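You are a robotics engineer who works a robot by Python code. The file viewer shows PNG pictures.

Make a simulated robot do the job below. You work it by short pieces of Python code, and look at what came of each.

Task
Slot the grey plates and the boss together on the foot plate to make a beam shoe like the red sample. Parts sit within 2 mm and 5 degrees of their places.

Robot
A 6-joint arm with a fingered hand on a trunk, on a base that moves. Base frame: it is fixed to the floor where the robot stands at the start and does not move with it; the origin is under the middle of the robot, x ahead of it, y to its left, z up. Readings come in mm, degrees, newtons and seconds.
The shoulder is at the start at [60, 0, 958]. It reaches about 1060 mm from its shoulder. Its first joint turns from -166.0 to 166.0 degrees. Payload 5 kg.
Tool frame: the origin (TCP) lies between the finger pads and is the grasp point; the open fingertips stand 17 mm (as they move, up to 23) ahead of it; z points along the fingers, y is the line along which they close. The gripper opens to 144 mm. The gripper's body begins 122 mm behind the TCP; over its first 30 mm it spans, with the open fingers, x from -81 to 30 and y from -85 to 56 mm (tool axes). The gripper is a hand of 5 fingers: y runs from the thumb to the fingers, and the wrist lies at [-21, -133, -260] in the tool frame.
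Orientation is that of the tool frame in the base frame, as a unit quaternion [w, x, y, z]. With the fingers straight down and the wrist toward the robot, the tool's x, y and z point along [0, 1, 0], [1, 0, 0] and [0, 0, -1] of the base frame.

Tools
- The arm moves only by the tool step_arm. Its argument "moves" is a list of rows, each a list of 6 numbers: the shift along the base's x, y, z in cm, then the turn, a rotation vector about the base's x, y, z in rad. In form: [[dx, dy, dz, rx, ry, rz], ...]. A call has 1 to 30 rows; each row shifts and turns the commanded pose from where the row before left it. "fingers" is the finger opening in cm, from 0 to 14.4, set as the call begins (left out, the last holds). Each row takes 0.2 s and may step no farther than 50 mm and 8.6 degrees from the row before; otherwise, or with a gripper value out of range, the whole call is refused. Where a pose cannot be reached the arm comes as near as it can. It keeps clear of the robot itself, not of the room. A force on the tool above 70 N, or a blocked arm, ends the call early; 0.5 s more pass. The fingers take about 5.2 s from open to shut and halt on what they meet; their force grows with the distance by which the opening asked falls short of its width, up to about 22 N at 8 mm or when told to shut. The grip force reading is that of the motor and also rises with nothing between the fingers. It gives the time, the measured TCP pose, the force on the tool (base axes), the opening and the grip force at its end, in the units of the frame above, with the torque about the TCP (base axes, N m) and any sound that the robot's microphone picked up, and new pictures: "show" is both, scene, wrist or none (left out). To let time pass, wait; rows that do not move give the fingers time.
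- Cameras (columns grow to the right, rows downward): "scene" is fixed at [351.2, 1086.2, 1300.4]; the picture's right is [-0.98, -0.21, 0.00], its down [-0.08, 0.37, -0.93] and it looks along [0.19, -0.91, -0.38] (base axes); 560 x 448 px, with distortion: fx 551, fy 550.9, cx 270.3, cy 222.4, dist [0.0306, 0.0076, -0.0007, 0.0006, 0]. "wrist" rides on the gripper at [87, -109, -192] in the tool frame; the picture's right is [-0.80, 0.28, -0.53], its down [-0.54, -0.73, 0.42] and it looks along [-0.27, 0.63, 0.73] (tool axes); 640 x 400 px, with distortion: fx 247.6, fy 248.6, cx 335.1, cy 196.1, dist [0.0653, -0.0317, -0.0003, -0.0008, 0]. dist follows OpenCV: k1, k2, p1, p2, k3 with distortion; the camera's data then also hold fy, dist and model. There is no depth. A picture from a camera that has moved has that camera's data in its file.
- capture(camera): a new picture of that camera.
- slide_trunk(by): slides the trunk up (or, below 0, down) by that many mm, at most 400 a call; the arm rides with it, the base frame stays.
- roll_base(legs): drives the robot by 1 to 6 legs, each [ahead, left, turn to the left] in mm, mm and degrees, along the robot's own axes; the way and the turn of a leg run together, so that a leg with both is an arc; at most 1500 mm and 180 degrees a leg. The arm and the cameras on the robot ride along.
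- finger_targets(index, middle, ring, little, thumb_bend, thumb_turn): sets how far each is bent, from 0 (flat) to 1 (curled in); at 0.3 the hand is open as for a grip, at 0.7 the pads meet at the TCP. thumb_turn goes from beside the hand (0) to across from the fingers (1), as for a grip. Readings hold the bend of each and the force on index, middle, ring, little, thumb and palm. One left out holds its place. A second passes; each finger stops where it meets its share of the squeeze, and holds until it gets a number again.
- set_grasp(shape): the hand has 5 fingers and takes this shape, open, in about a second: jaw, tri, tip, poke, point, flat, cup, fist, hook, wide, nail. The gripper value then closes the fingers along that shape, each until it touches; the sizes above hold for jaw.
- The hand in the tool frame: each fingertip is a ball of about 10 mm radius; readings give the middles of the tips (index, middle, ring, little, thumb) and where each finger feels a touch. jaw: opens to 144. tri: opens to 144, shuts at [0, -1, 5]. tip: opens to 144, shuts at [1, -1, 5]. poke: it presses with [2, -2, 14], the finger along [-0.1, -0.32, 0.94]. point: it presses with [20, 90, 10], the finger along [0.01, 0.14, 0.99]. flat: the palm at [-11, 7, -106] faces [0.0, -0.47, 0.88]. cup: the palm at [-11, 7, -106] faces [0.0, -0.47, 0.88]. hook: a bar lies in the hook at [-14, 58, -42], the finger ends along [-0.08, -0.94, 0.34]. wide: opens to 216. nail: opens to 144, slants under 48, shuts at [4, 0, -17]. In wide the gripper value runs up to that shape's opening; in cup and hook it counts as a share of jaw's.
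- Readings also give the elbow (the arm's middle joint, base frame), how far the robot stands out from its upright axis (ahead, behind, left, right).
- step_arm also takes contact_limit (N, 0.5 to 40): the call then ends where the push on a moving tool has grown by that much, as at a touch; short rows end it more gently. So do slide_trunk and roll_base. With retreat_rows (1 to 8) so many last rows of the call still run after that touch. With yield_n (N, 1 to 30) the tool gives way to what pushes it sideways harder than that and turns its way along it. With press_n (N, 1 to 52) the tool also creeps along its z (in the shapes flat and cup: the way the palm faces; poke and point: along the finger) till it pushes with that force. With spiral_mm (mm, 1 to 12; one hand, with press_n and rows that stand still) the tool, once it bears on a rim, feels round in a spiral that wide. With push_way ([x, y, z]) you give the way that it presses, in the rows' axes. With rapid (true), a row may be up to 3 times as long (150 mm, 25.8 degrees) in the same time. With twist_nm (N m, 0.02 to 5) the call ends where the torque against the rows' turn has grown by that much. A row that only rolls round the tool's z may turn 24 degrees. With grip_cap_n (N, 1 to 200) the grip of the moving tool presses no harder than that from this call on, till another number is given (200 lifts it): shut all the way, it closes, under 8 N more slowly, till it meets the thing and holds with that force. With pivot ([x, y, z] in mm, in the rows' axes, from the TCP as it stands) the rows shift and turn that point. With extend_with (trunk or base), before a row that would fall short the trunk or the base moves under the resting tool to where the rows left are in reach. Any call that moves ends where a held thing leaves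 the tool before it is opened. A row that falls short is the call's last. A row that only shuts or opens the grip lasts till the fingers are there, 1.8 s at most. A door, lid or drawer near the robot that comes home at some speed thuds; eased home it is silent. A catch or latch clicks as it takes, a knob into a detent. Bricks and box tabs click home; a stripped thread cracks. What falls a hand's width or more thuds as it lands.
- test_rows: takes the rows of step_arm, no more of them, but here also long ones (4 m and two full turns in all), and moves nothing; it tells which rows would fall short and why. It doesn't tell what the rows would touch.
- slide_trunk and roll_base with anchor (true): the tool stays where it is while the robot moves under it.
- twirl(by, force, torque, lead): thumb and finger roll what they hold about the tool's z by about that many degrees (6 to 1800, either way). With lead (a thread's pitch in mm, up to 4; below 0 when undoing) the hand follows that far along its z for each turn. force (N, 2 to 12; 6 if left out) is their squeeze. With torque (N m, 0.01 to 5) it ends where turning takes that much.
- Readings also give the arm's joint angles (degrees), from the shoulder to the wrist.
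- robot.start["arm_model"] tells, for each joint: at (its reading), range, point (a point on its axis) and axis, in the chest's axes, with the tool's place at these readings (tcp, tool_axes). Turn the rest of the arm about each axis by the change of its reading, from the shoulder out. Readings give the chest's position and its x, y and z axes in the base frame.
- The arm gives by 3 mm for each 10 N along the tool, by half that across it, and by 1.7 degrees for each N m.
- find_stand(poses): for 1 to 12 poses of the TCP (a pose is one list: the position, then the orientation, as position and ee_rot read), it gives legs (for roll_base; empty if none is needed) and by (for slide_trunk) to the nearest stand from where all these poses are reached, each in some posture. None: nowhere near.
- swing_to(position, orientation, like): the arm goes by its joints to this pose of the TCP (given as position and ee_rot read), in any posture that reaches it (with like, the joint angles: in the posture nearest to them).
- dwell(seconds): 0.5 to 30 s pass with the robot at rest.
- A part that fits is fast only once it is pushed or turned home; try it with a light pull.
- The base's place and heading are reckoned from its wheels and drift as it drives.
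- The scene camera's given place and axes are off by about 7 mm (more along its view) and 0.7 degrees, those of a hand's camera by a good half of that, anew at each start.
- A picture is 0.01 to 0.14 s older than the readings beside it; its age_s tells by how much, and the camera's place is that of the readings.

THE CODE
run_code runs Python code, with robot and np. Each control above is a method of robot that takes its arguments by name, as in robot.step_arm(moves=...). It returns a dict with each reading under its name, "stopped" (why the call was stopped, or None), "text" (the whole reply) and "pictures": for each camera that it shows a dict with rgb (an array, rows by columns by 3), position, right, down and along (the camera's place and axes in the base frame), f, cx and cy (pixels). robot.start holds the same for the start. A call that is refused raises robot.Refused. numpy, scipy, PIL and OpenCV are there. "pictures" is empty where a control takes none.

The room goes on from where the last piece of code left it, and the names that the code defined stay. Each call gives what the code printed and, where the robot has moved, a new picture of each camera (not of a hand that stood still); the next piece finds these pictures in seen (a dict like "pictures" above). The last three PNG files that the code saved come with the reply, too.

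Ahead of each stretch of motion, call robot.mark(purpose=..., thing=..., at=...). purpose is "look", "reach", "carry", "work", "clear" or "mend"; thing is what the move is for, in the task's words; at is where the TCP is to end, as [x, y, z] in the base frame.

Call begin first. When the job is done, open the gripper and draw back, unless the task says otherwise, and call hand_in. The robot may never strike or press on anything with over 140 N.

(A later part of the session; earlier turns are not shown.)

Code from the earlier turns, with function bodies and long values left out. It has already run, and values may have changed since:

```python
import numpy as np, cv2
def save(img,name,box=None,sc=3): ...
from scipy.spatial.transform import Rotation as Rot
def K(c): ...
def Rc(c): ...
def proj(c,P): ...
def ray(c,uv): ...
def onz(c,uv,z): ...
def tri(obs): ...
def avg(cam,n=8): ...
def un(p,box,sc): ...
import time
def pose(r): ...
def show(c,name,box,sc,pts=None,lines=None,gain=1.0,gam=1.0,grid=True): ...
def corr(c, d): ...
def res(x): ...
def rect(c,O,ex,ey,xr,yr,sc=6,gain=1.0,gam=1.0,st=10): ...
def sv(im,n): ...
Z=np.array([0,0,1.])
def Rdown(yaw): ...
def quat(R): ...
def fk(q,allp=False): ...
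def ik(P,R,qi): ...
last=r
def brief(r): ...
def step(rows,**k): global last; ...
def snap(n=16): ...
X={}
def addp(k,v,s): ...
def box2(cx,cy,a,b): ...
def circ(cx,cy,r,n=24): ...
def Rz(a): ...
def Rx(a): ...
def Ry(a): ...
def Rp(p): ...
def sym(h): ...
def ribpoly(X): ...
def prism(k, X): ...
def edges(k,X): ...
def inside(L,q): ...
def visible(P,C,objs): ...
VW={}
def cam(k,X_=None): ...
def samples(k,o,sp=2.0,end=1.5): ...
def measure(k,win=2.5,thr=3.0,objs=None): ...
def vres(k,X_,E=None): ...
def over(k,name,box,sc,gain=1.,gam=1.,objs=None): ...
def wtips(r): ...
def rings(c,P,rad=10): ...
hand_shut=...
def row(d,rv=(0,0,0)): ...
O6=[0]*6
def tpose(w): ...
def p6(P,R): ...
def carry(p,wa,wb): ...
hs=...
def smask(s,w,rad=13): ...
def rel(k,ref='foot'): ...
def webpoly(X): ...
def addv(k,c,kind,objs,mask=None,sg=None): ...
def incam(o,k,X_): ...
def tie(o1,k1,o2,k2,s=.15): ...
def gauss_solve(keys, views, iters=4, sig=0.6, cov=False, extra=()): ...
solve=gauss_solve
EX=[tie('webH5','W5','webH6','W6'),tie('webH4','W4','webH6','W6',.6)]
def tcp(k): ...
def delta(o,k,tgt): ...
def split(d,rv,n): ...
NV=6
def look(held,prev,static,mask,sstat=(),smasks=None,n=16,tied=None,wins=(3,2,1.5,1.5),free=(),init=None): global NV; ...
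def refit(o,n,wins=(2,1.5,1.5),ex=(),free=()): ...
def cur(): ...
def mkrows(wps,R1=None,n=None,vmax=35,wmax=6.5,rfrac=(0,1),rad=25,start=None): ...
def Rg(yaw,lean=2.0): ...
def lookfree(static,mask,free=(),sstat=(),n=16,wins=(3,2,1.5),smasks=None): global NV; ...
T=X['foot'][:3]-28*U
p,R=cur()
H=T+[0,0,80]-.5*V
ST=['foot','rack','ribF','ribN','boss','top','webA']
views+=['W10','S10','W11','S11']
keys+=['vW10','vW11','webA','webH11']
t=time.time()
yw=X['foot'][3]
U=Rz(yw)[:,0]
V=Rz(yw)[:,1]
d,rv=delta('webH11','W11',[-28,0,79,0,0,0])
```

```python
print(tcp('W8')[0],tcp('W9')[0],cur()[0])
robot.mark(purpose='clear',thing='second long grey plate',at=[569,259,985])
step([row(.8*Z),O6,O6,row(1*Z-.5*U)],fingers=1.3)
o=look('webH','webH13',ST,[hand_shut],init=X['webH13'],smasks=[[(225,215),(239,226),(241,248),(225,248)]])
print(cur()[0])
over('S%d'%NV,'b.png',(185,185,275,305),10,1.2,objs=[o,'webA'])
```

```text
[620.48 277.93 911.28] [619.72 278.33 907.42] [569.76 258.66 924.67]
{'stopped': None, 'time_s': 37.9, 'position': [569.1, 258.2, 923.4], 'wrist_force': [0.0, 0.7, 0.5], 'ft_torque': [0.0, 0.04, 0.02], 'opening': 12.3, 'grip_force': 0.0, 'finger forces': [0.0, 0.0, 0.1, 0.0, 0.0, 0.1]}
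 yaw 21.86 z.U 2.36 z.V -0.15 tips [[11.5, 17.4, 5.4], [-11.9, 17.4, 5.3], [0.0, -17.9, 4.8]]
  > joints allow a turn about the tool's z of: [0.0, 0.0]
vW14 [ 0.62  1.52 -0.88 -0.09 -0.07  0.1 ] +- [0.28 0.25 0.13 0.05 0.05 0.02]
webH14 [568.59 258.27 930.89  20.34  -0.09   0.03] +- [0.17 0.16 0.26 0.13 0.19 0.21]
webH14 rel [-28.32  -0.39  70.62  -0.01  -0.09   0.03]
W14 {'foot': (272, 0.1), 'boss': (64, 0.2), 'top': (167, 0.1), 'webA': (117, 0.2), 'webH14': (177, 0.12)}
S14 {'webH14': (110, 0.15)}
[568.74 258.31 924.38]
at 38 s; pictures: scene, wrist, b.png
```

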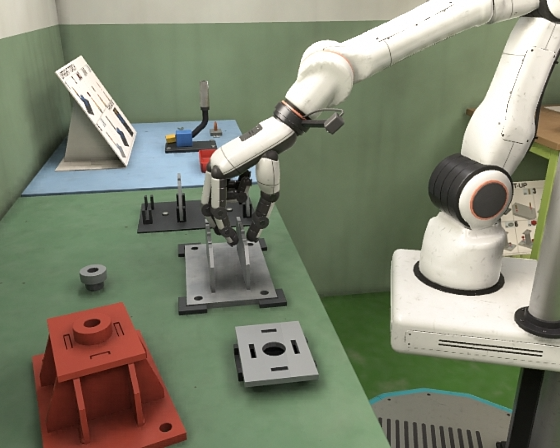

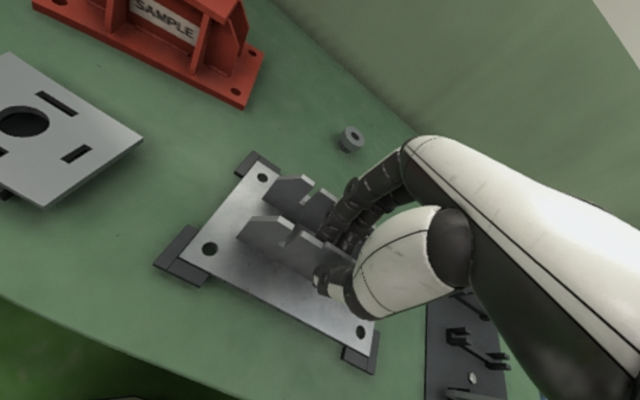

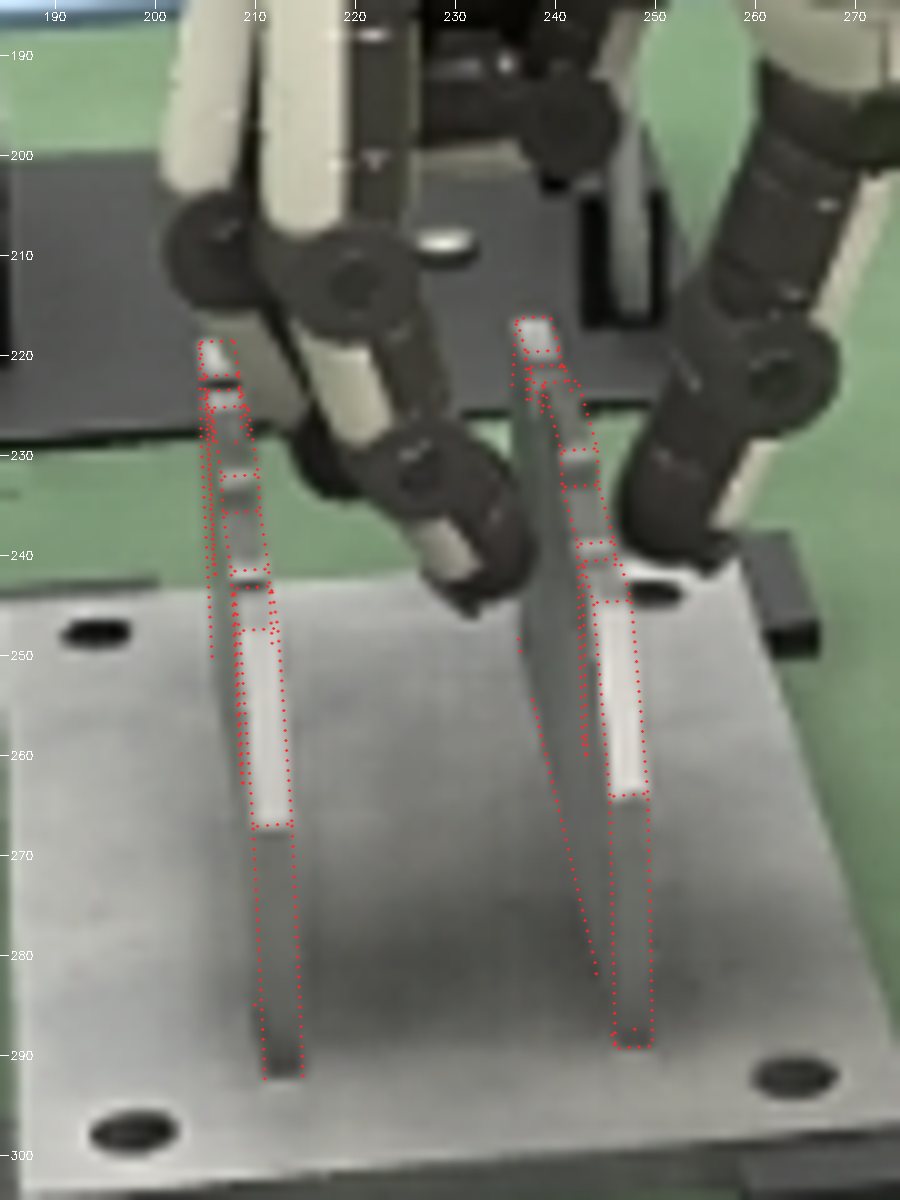

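```python
addp('webB',X['webH14'],[5,5,5,3,3,3])
p,R=tcp('W13')
for a,w in(((230.5,231),(326.5,221)),((223.3,211.7),(347,195))):
    P,e=tri([(cam('S13'),a),(cam('W13'),w)]);print(R.T@(P-p),e)
show(cam('W13'),'a.png',(300,160,400,300),8,gam=.55)
G=X['ribN'][:3]+[0,0,-4]+.3*U-1.2*V
p,R=cur()
rows=mkrows([np.r_[p[:2],1000],np.r_[G[:2],1000],G],Rg(21.2,2.2),rad=30,n=17,rfrac=(.15,.8))
print(robot.test_rows(moves=rows.tolist()+[row(90*Z),row(X['foot'][:3]-42*V+[0,0,160]-G-90*Z,(0,0,np.pi/2)),row(-95*Z)])['text'])
```

```text
[ 22.01  20.46 -13.79] [array([0.01, 0.  ]), array([ 0.01, -0.01])]
[ 25.03  31.97 -48.14] [array([0.53, 0.63]), array([ 1.29, -0.89])]
every row is in reach
fingertips at the last pose, as now bent (base frame): [[592.0, 241.0, 919.0], [615.0, 250.0, 919.0], [647.0, 230.0, 1003.0], [663.0, 235.0, 1013.0], [616.0, 213.0, 918.0]]
at 38 s; pictures: scene, wrist, a.png
```

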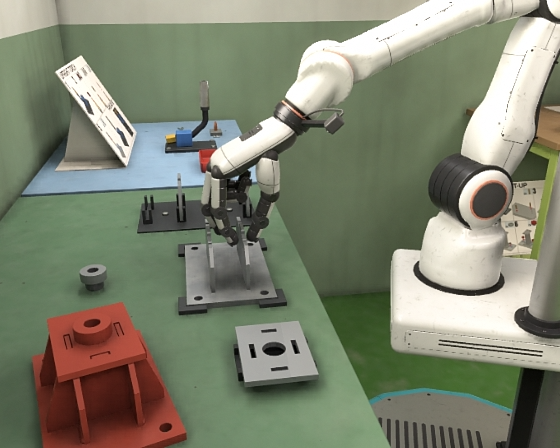

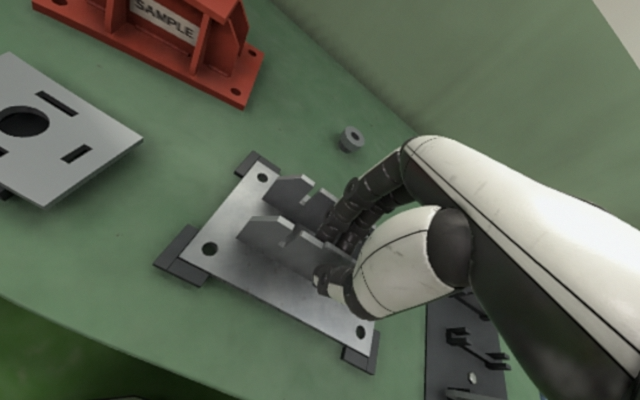

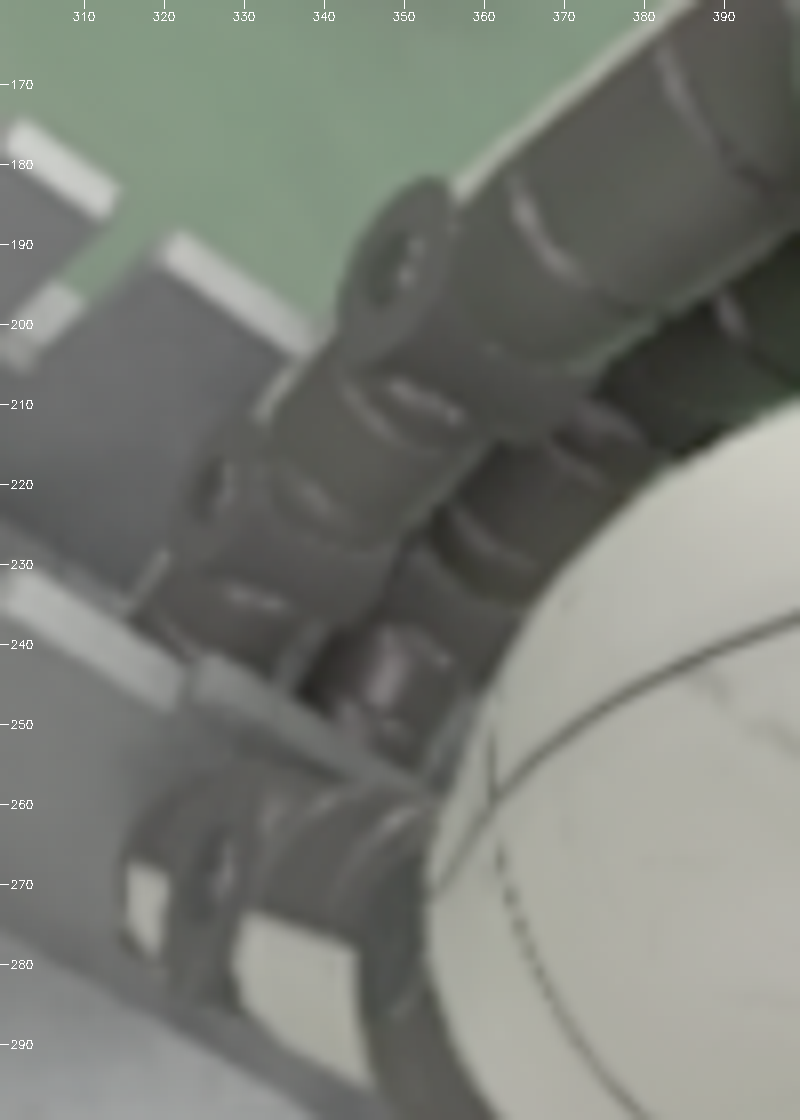

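```python
G=X['ribN'][:3]+[0,0,-5]+.6*U-.6*V
p,R=cur()
robot.mark(purpose='reach',thing='first short grey cross plate',at=G.tolist())
step(mkrows([np.r_[p[:2],1000],np.r_[G[:2],1000],G],Rg(21.2,2.2),rad=30,n=17,rfrac=(.15,.8)))
ST=['foot','rack','ribF','ribN','boss','top','webA','webB']
lookfree(ST,[hand_shut],sstat=['webA','webB'])
p,R=cur();print(R.T@(X['ribN'][:3]-p))
over('W%d'%NV,'a.png',(0,0,400,400),3,1.4)
```

```text
{'stopped': None, 'time_s': 41.7, 'position': [635.4, -26.9, 927.8], 'wrist_force': [0.3, 0.1, -0.1], 'ft_torque': [0.0, 0.0, -0.01], 'opening': 12.3, 'grip_force': 0.1, 'finger forces': [0.0, 0.0, 0.0, 0.0, 0.0, 0.0]}
 yaw 21.60 z.U 2.00 z.V 0.16 tips [[11.5, 17.4, 5.4], [-11.9, 17.4, 5.3], [0.0, -17.9, 4.8]]
  > joints allow a turn about the tool's z of: [20.0, -80.0]
vW15 [-0.51 -0.55 -0.39 -0.07 -0.06  0.02] +- [0.21 0.2  0.15 0.03 0.04 0.02]
W15 {'foot': (189, 0.1), 'rack': (165, 0.1), 'ribF': (116, 0.2), 'ribN': (159, 0.14), 'boss': (13, 0.39), 'webA': (177, 0.19), 'webB': (280, 0.2)}
S15 {'webA': (124, 0.2), 'webB': (130, 0.2)}
[ 0.84  0.97 -5.45]
at 42 s; pictures: scene, wrist, a.png
```

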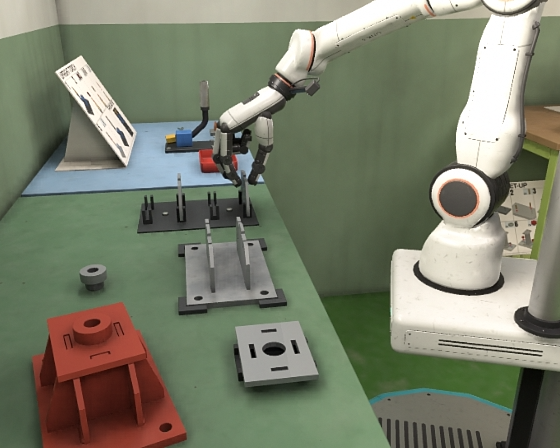

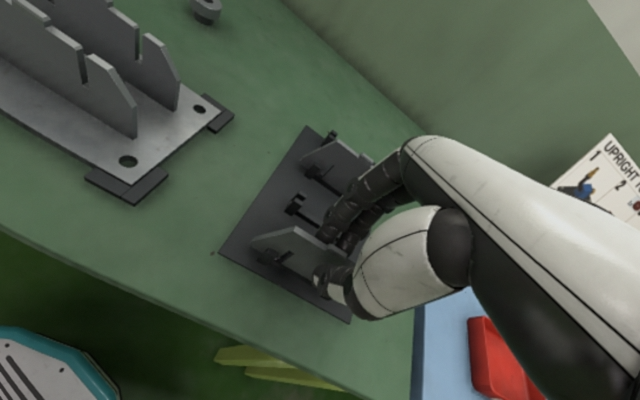

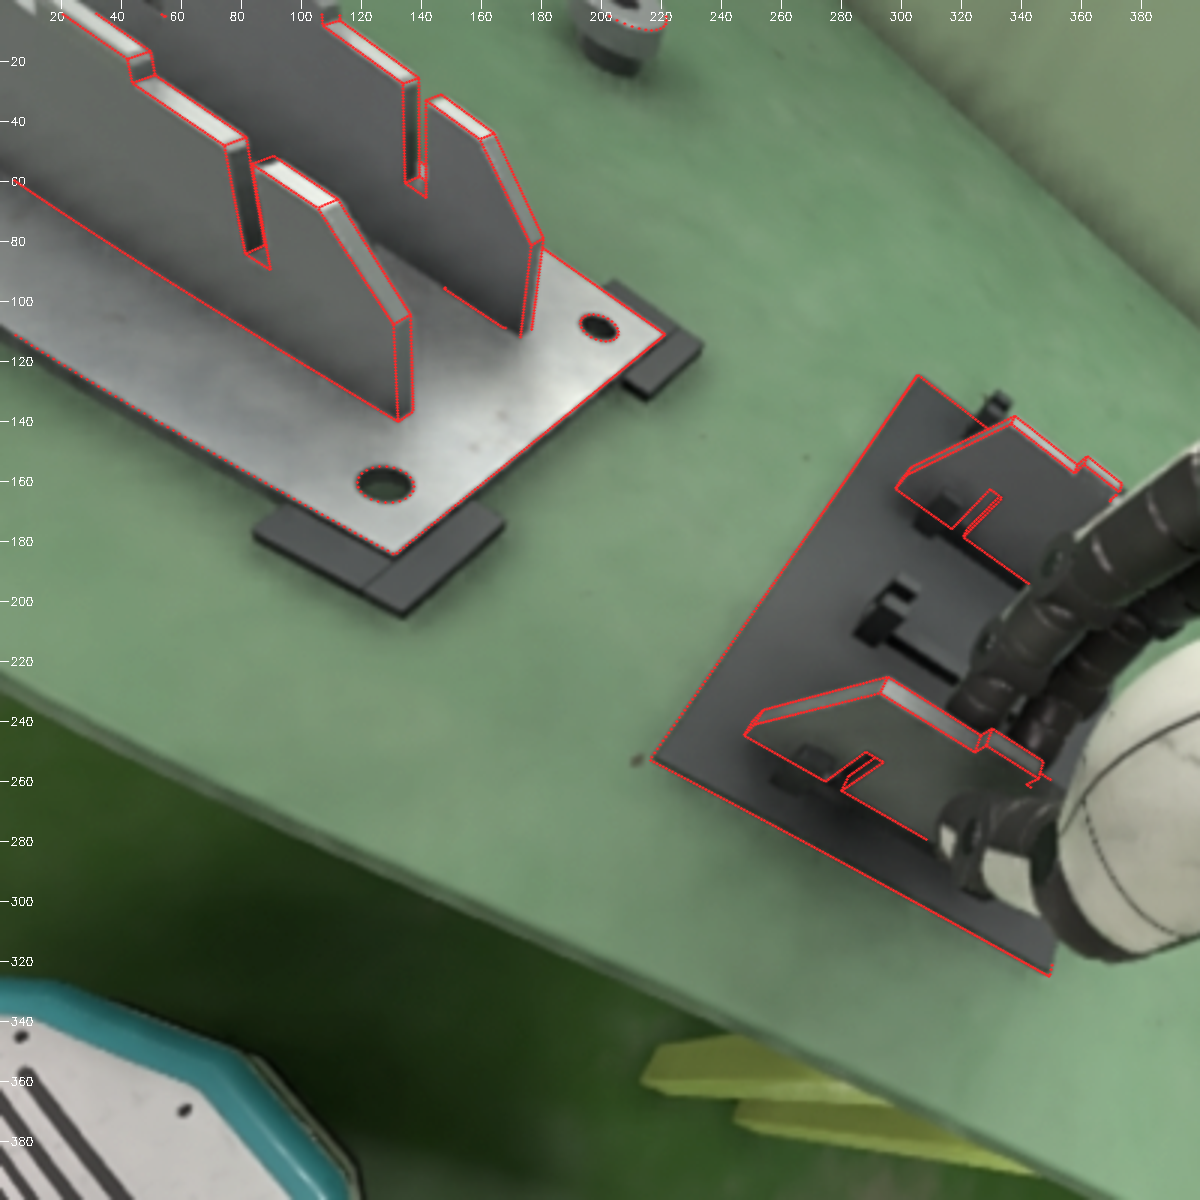

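```python
step([row(1.2*U+.2*V,(0,0,np.radians(-.7)))]+[O6]*3,fingers=0)
assert last['finger forces'][4]>12 and min(last['finger forces'][:2])>5
T=X['foot'][:3]-41.8*V
robot.mark(purpose='carry',thing='first short grey cross plate',at=[T[0],T[1],925])
step(split(55*Z,np.zeros(3),5))
ST=['foot','rack','ribF','boss','top','webA','webB']
hs=[(313,233),(320,210),(405,130),(640,130),(640,400),(535,400),(475,292),(400,312),(362,316),(340,298),(322,289),(311,277),(312,258),(328,254),(354,258),(354,252),(328,238),(322,240)]
o=look('ribH','ribN',ST,[hs])
over('W%d'%NV,'a.png',(220,190,380,330),7,1.6);over('S%d'%NV,'b.png',(215,130,275,205),12,1.2)
```

```text
{'stopped': None, 'time_s': 43.0, 'position': [636.0, -26.1, 927.8], 'wrist_force': [0.1, 0.1, -0.1], 'ft_torque': [-0.03, 0.02, 0.0], 'opening': 1.4, 'grip_force': 22.1, 'finger forces': [9.6, 10.4, 0.1, 0.0, 20.2, 0.1]}
 yaw 20.77 z.U 2.00 z.V 0.14 tips [[11.5, 10.3, 4.9], [-13.3, 9.5, 6.5], [-0.4, -10.8, 4.2]]
  > mean force: [-0.21, -0.18, 0.52]
  > touch: [[12.0, 2.5, 4.8], [-13.5, 2.6, 4.9], -, -, [-0.4, -2.3, 4.1]]
  > joints allow a turn about the tool's z of: [20.0, -80.0]
{'stopped': None, 'time_s': 44.6, 'position': [636.9, -26.2, 983.9], 'wrist_force': [-0.6, 0.6, -3.3], 'ft_torque': [-0.03, 0.01, 0.04], 'opening': 0.7, 'grip_force': 21.7, 'finger forces': [9.9, 10.0, 0.0, 0.0, 19.7, 0.0]}
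 yaw 20.78 z.U 2.06 z.V 0.05 tips [[12.0, 9.7, 6.4], [-13.3, 9.5, 6.5], [-0.4, -10.8, 4.2]]
  > touch: [[11.6, 2.2, 4.7], [-14.0, 2.7, 5.3], -, -, [-0.9, -2.2, 5.4]]
  > joints allow a turn about the tool's z of: [260.0, -80.0]
vW16 [-0.5   0.27 -1.46 -0.03  0.03  0.06] +- [0.22 0.23 0.17 0.03 0.04 0.02]
ribH16 [637.15 -25.47 989.55  19.75   1.58  -0.4 ] +- [0.27 0.2  0.41 0.18 0.16 0.27]
ribH16 rel [ -62.74 -290.26  129.28   -0.61    1.58   -0.4 ]
W16 {'foot': (222, 0.1), 'rack': (177, 0.1), 'ribF': (92, 0.16), 'boss': (64, 0.2), 'webA': (281, 0.11), 'webB': (271, 0.2), 'ribH16': (171, 0.09)}
S16 {'ribH16': (78, 0.28)}
at 45 s; pictures: scene, wrist, a.png, b.png
```

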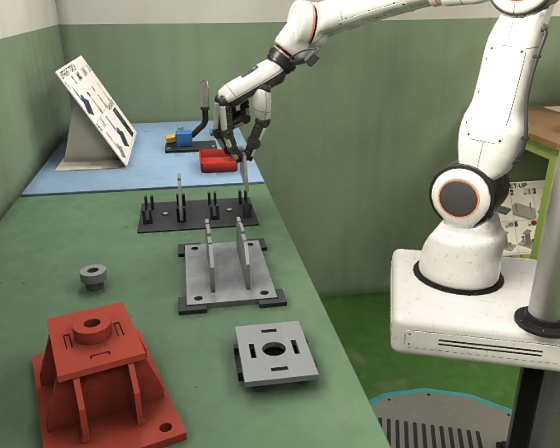

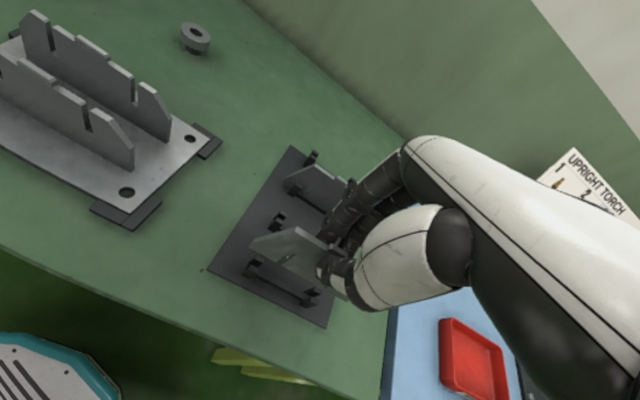

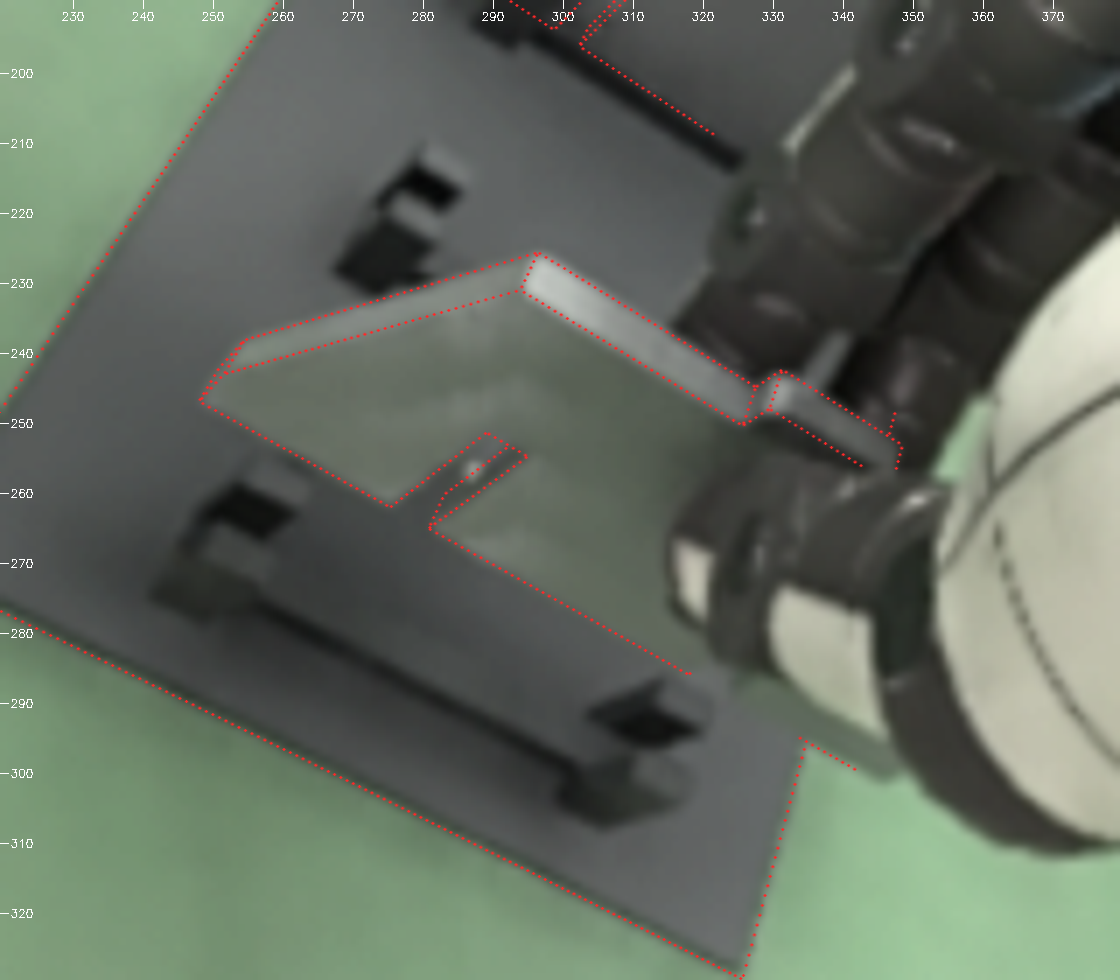

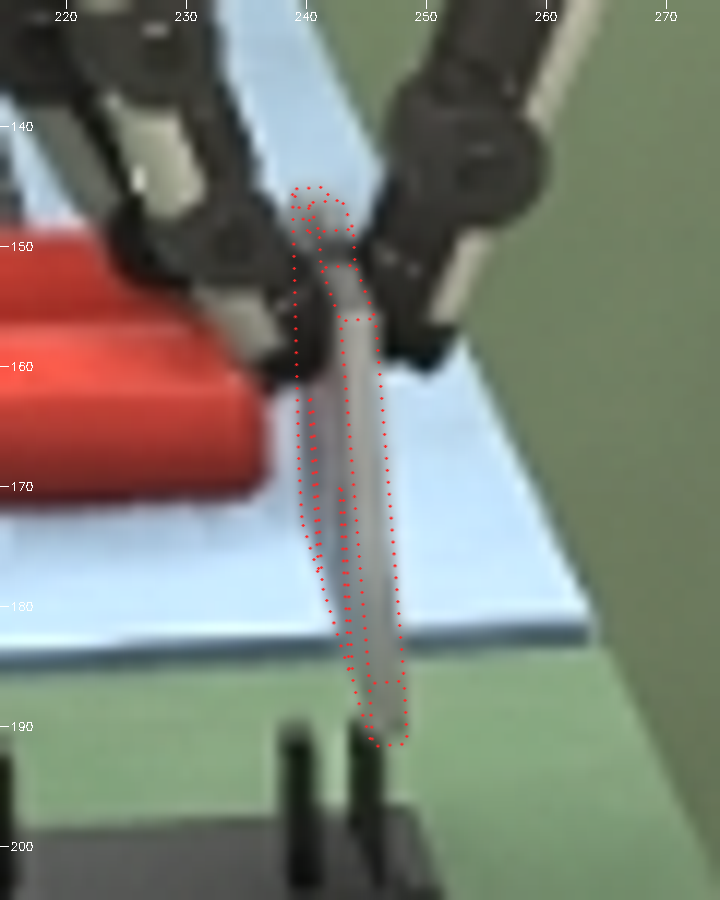

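```python
VW['S16']['mask']=[[(228,145),(241,149),(242,162),(228,163)]];refit('ribH16',16)
d,rv=delta('ribH16','W16',[0,-41.8,150,90,0,0]);p,R=cur();H=p+d;R1=Rot.from_rotvec(rv).as_matrix()@R
step(mkrows([p+[0,0,45]+30*V,H+[0,0,30]-10*V,H],R1,n=20,rad=35,rfrac=(0,.93)))
hs=[(313,233),(320,210),(340,197),(348,178),(405,130),(640,130),(640,400),(535,400),(475,292),(400,312),(362,316),(340,297),(322,288),(311,277),(312,258),(328,254),(354,259),(354,252),(328,238),(322,240)]
o=look('ribH','ribH16',ST,[hs],tied=.3,n=24)
over('W%d'%NV,'a.png',(200,150,400,340),6,1.4);over('S%d'%NV,'b.png',(175,150,275,305),8,1.2,objs=[o,'webA','webB'])
```

```text
vW16 [-0.5   0.27 -1.46 -0.03  0.03  0.06] +- [0.22 0.23 0.17 0.03 0.04 0.02]
ribH16 [637.13 -25.46 989.58  19.74   1.57  -0.41] +- [0.28 0.2  0.42 0.19 0.16 0.27]
ribH16 rel [ -62.76 -290.24  129.31   -0.61    1.57   -0.41]
W16 {'foot': (222, 0.1), 'rack': (177, 0.1), 'ribF': (92, 0.16), 'boss': (64, 0.2), 'webA': (281, 0.1), 'webB': (271, 0.2), 'ribH16': (171, 0.09)}
S16 {'ribH16': (73, 0.28)}
{'stopped': None, 'time_s': 49.0, 'position': [612.6, 229.7, 1004.2], 'wrist_force': [0.4, 0.1, -3.7], 'ft_torque': [0.0, 0.0, -0.02], 'opening': 0.7, 'grip_force': 22.5, 'finger forces': [11.0, 9.9, 0.0, 0.0, 20.8, 0.0]}
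 yaw 111.10 z.U -0.37 z.V 3.90 tips [[11.7, 9.5, 4.9], [-13.3, 9.5, 6.5], [-0.4, -10.8, 4.2]]
  > touch: [[12.3, 3.0, 4.0], [-13.2, 3.1, 5.2], -, -, [0.1, -3.5, 4.8]]
  > joints allow a turn about the tool's z of: [240.0, -20.0]
vW17 [-0.19  1.72 -1.48  0.03  0.21  0.27] +- [0.35 0.3  0.15 0.04 0.05 0.04]
ribH17 [ 612.12  228.36 1011.23  110.25   -0.49    0.14] +- [0.16 0.19 0.16 0.14 0.15 0.16]
ribH17 rel [  2.09 -43.57 150.96  89.89  -0.49   0.14]
W17 {'foot': (293, 0.1), 'boss': (46, 0.3), 'top': (140, 0.3), 'webA': (71, 0.1), 'webB': (129, 0.18), 'ribH17': (158, 0.1)}
S17 {'ribH17': (187, 0.2)}
at 49 s; pictures: scene, wrist, a.png, b.png
```

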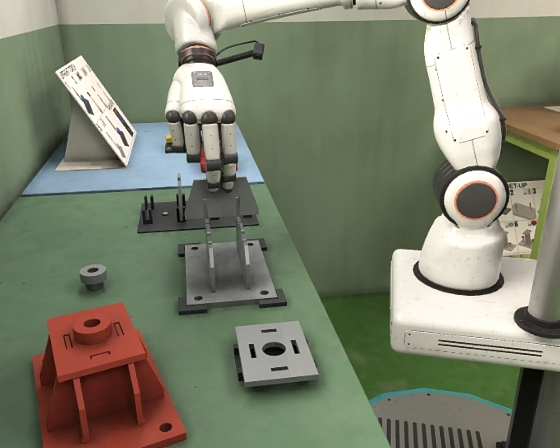

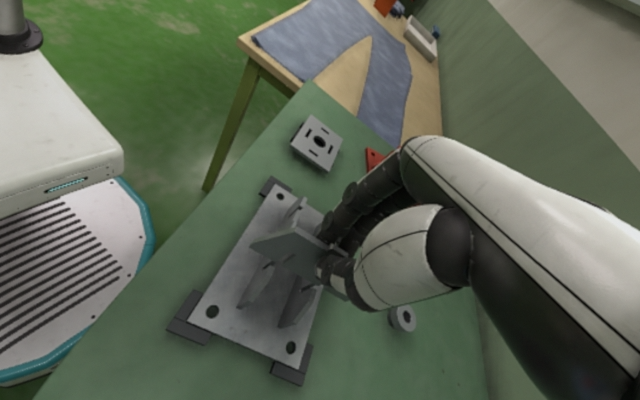

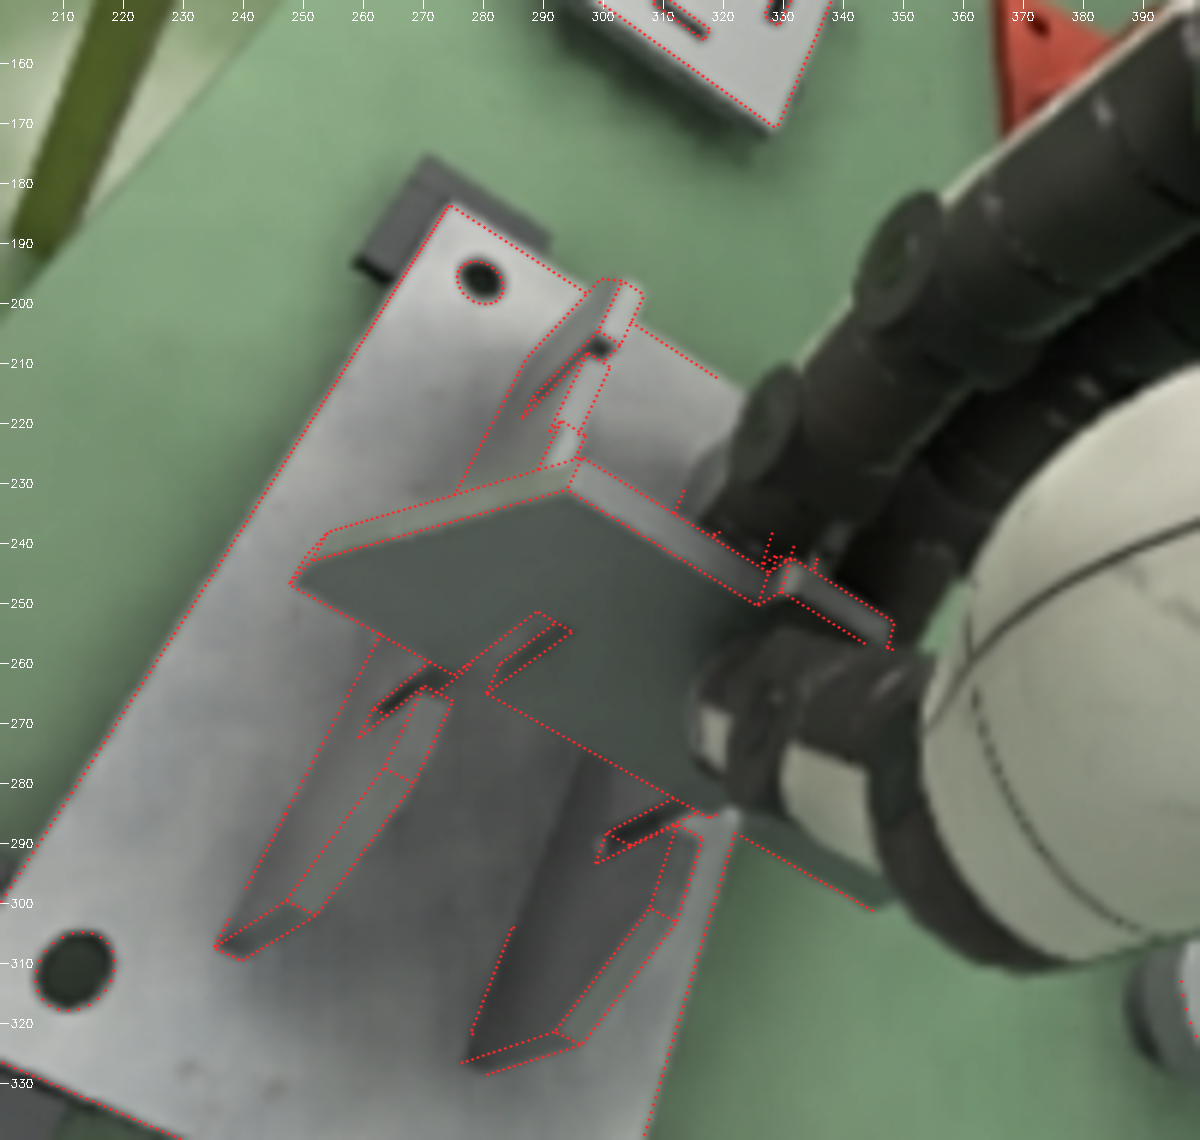

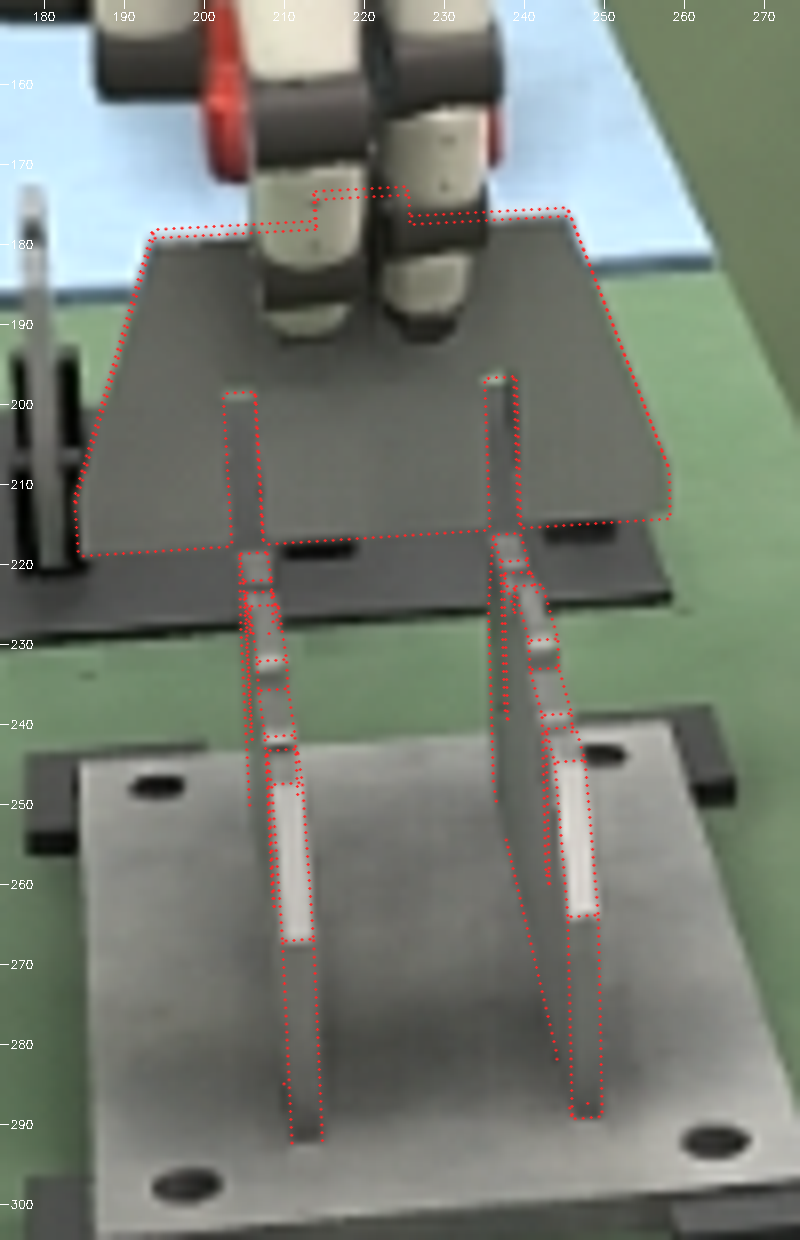

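```python
def fmask(n_):
    p,R=tcp('W%d'%n_);P=np.array([[a,b_,c] for a in(-25,26) for b_,c in((10,17),(20,18),(60,-40),(10,-60))])@R.T+p
    return [cv2.convexHull(proj(cam('S%d'%n_),P).astype(np.float32)).reshape(-1,2)]
VW['S17']['mask']=fmask(17)
views+=['W14','W15','S15','W16','S16','W17','S17'];keys+=['vW14','vW15','vW16','vW17','webB','ribH16','ribH17']
VW['W14']['objs']=[k if k!='webH14' else 'webB' for k in VW['W14']['objs']];VW['W14']['obs']={}
EX.append(tie('ribH16','W16','ribH17','W17'))
for it in range(3):
    for k in views:measure(k,1.5)
    solve(keys,views,extra=EX,cov=['dS','dW','foot','top','boss','webd','ribd','topd','footd','vW17'] if it==2 else False);print(rel('webA'),rel('webB'),rel('ribH17'))
yw=X['foot'][3];U=Rz(yw)[:,0];V=Rz(yw)[:,1]
for k in ['W17','S17']:print(k,{o_:(len(a),round(float(np.median(abs(a))),2)) for o_,a in vres(k,X).items()})
```

```text
[27.93  0.01 69.92  0.21 -0.2   0.14] [-28.17  -0.46  70.14   0.13  -0.13   0.11] [  2.11 -43.71 150.82  89.94  -0.44   0.23]
[27.94  0.03 69.89  0.2  -0.21  0.14] [-28.18  -0.48  70.1    0.14  -0.14   0.15] [  2.14 -43.73 150.81  89.94  -0.45   0.26]
dS [ 1.16  2.61 -1.17 -0.38  0.46  0.47] +- [1.44 0.99 1.5  0.04 0.07 0.05]
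dW [ 0.42 -6.49 -1.31  0.03  0.23  0.28] +- [0.44 0.5  0.68 0.06 0.06 0.06]
footd [ 70.28 110.15  28.04  62.94   3.16  11.11  52.1   92.96   6.66] +- [0.09 0.14 0.05 0.12 0.04 0.08 0.08 0.12 0.03]
webd [79.68 61.62 44.96 41.87  3.41 14.91  6.65 70.11 35.28  3.02] +- [0.12 0.12 0.15 0.08 0.03 0.1  0.08 0.17 0.16 0.01]
ribd [64.17 44.01 11.79  9.83] +- [0.16 0.11 0.5  0.1 ]
topd [45.01 60.17  3.11 15.29 10.22 15.17] +- [0.08 0.18 0.06 0.36 0.11 0.13]
foot [594.37 268.76 860.56  20.37] +- [0.49 0.44 0.74 0.07]
boss [796.32 354.84 881.95  20.95   8.62] +- [0.58 0.48 0.73 0.05 0.06]
top [465.71 499.86 873.35  20.31] +- [0.72 0.71 0.77 0.1 ]
vW17 [ 0.1   0.84 -0.22  0.02  0.13  0.2 ] +- [0.54 0.57 0.49 0.06 0.06 0.06]
[27.93  0.01 69.9   0.21 -0.21  0.15] [-28.16  -0.48  70.07   0.15  -0.13   0.17] [  2.16 -43.71 150.78  89.95  -0.43   0.27]
W17 {'foot': (294, 0.1), 'boss': (46, 0.2), 'top': (138, 0.2), 'webA': (73, 0.11), 'webB': (122, 0.12), 'ribH17': (160, 0.1)}
S17 {'ribH17': (162, 0.19)}
at 49 s; pictures: none, as the robot has not moved
```

```python
def look(held,prev,static,mask,sstat=(),smasks=None,n=16,tied=None,wins=(3,2,1.5,1.5),free=(),init=None):
    global NV
    w,s=snap(n);pw='W%d'%NV;NV+=1;kw='W%d'%NV;ks='S%d'%NV;o=held+str(NV)
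    addp(o,carry(X[prev],corr(VW[pw]['c'],X['v'+pw]),w) if init is None else init,[5,5,5,3,3,3])
    addv(kw,w,'dW',list(static)+[o],mask);addv(ks,s,'dS',list(sstat)+[o],None);VW[ks]['occ']=list(static)
    if smasks is not None:VW[ks]['mask']=smasks(NV) if callable(smasks) else smasks
    refit(o,NV,wins,[tie(prev,pw,o,kw,tied)] if tied else [],free);return o
d,rv=delta('ribH17','W17',[-.1,-42.05,142,90.2,0,0]);print(d,np.degrees(rv))
step(split(d,rv,3))
o=look('ribH','ribH17',ST,[hs],tied=.15,smasks=fmask)
over('W%d'%NV,'a.png',(220,200,370,335),8,1.5);over('S%d'%NV,'b.png',(175,170,275,260),10,1.2,objs=[o,'webA','webB'])
```

```text
[-2.65  0.74 -8.78] [-0.31 -0.4   0.25]
{'stopped': None, 'time_s': 49.9, 'position': [609.5, 229.7, 995.2], 'wrist_force': [0.4, -1.0, -3.6], 'ft_torque': [0.0, -0.02, 0.01], 'opening': 0.7, 'grip_force': 22.1, 'finger forces': [10.9, 9.8, 0.0, 0.1, 20.8, 0.0]}
 yaw 111.68 z.U -0.01 z.V 3.37 tips [[11.7, 9.5, 4.9], [-13.3, 9.5, 6.5], [-0.4, -10.8, 4.2]]
  > touch: [[11.7, 3.2, 5.4], [-13.0, 2.4, 4.8], -, -, [-0.4, -2.8, 5.1]]
  > joints allow a turn about the tool's z of: [250.0, -20.0]
vW18 [ 0.38  1.   -0.9   0.11  0.05  0.07] +- [0.33 0.28 0.13 0.04 0.05 0.03]
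ribH18 [ 608.24  228.5  1003.01  110.79    0.18   -0.13] +- [0.13 0.15 0.18 0.11 0.11 0.12]
ribH18 rel [ -1.01 -42.57 142.45  90.42   0.18  -0.13]
W18 {'foot': (292, 0.1), 'boss': (51, 0.2), 'top': (141, 0.2), 'webA': (75, 0.1), 'webB': (120, 0.13), 'ribH18': (162, 0.1)}
S18 {'ribH18': (144, 0.2)}
at 50 s; pictures: scene, wrist, a.png, b.png
```

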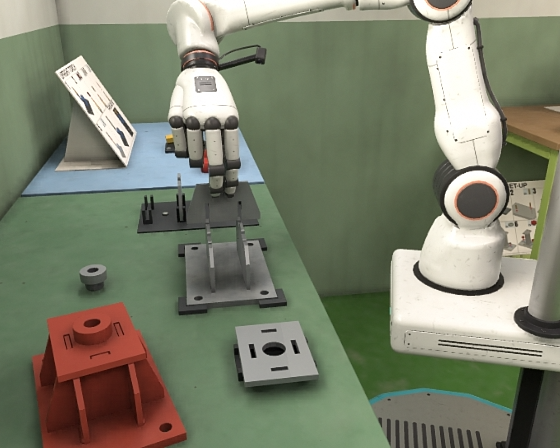

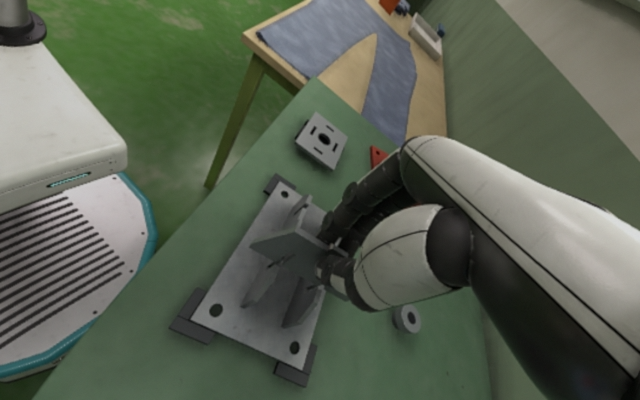

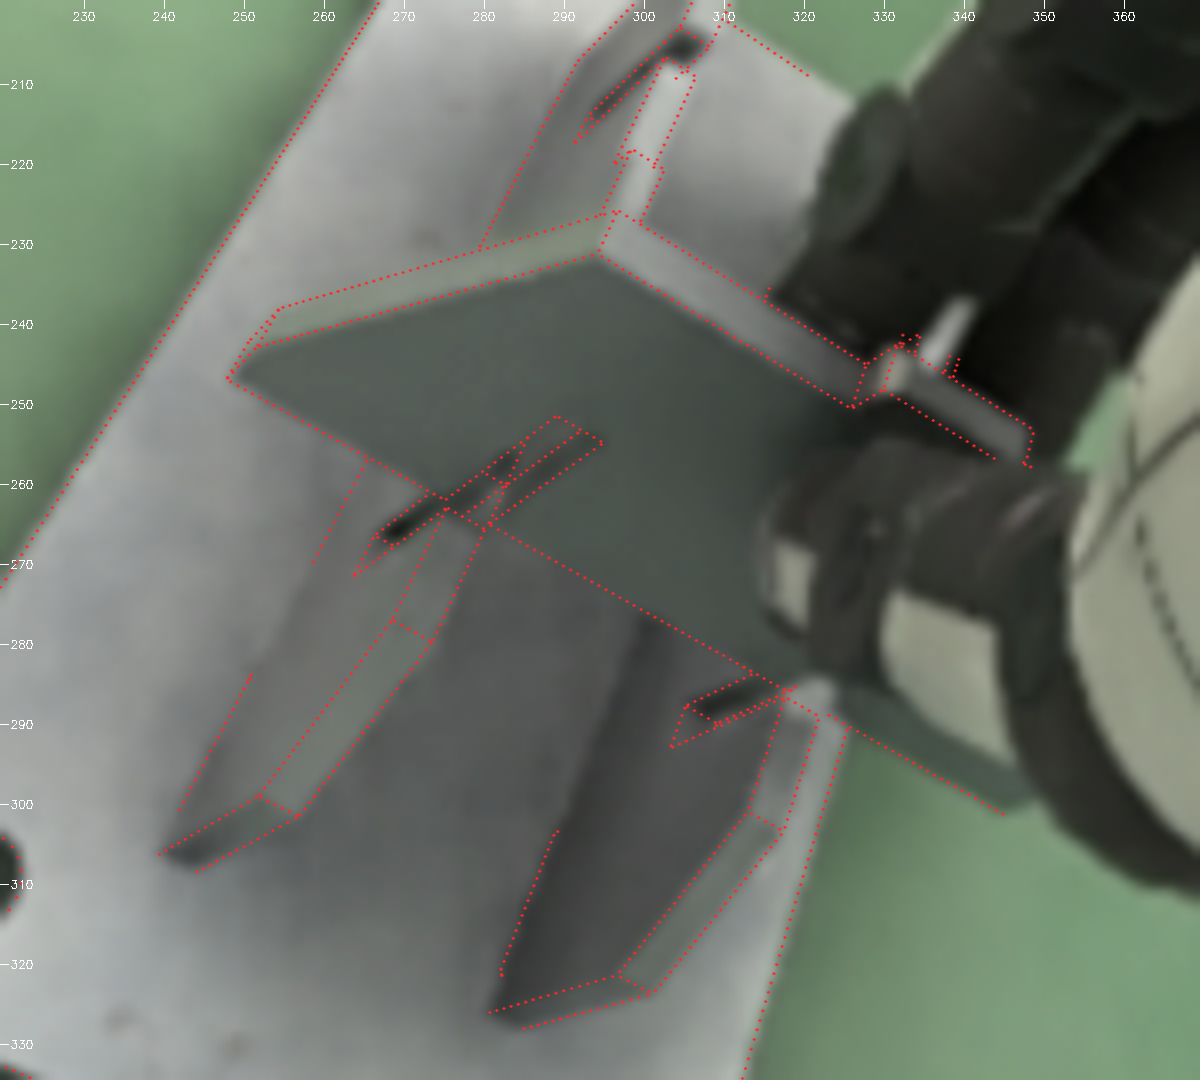

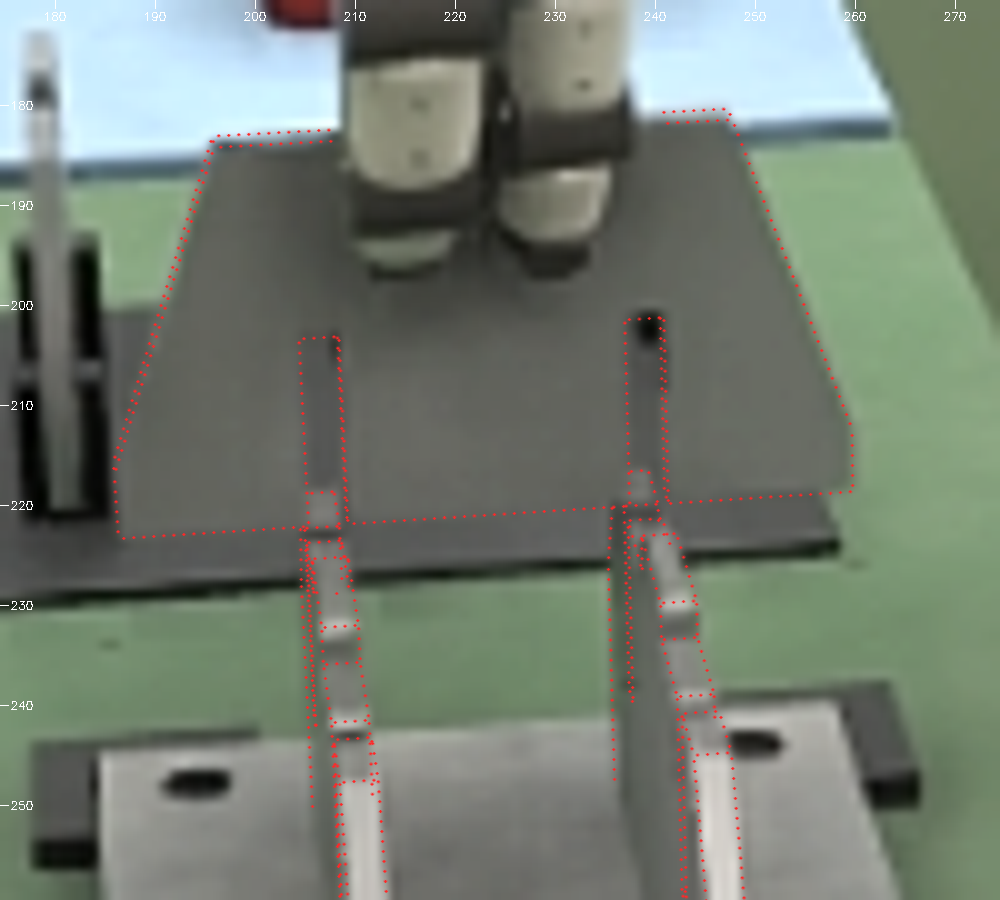

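```python
step([row(.7*U+.7*V-.5*Z)]+[row(-1.5*Z)]*4+[row(-3.5*Z)]*5,contact_limit=4)
o=look('ribH',o,ST,[hs],tied=.4,smasks=fmask)
over('S%d'%NV,'b.png',(175,170,275,270),10,1.2,objs=[o,'webA','webB'])
```

```text
{'stopped': None, 'time_s': 52.2, 'position': [608.9, 230.7, 970.6], 'wrist_force': [0.3, 0.5, -4.0], 'ft_torque': [-0.01, -0.01, 0.01], 'opening': 0.2, 'grip_force': 21.8, 'finger forces': [10.1, 10.9, 0.0, 0.0, 21.0, 0.0]}
 yaw 111.56 z.U -0.03 z.V 3.26 tips [[11.7, 9.5, 4.9], [-11.1, 9.5, 5.9], [-0.4, -10.8, 4.2]]
  > touch: [[11.6, 3.3, 5.6], [-10.9, 2.7, 4.8], -, -, [0.1, -3.0, 4.2]]
  > joints allow a turn about the tool's z of: [320.0, -20.0]
vW19 [ 0.18 -0.16 -1.45  0.09  0.01  0.1 ] +- [0.3  0.26 0.13 0.04 0.04 0.03]
ribH19 [608.   228.79 978.46 111.02  -0.11   0.18] +- [0.15 0.17 0.15 0.14 0.14 0.16]
ribH19 rel [ -1.13 -42.21 117.9   90.65  -0.11   0.18]
W19 {'foot': (294, 0.1), 'boss': (52, 0.2), 'top': (142, 0.2), 'webA': (55, 0.1), 'webB': (150, 0.13), 'ribH19': (160, 0.1)}
S19 {'ribH19': (144, 0.19)}
at 52 s; pictures: scene, wrist, b.png
```

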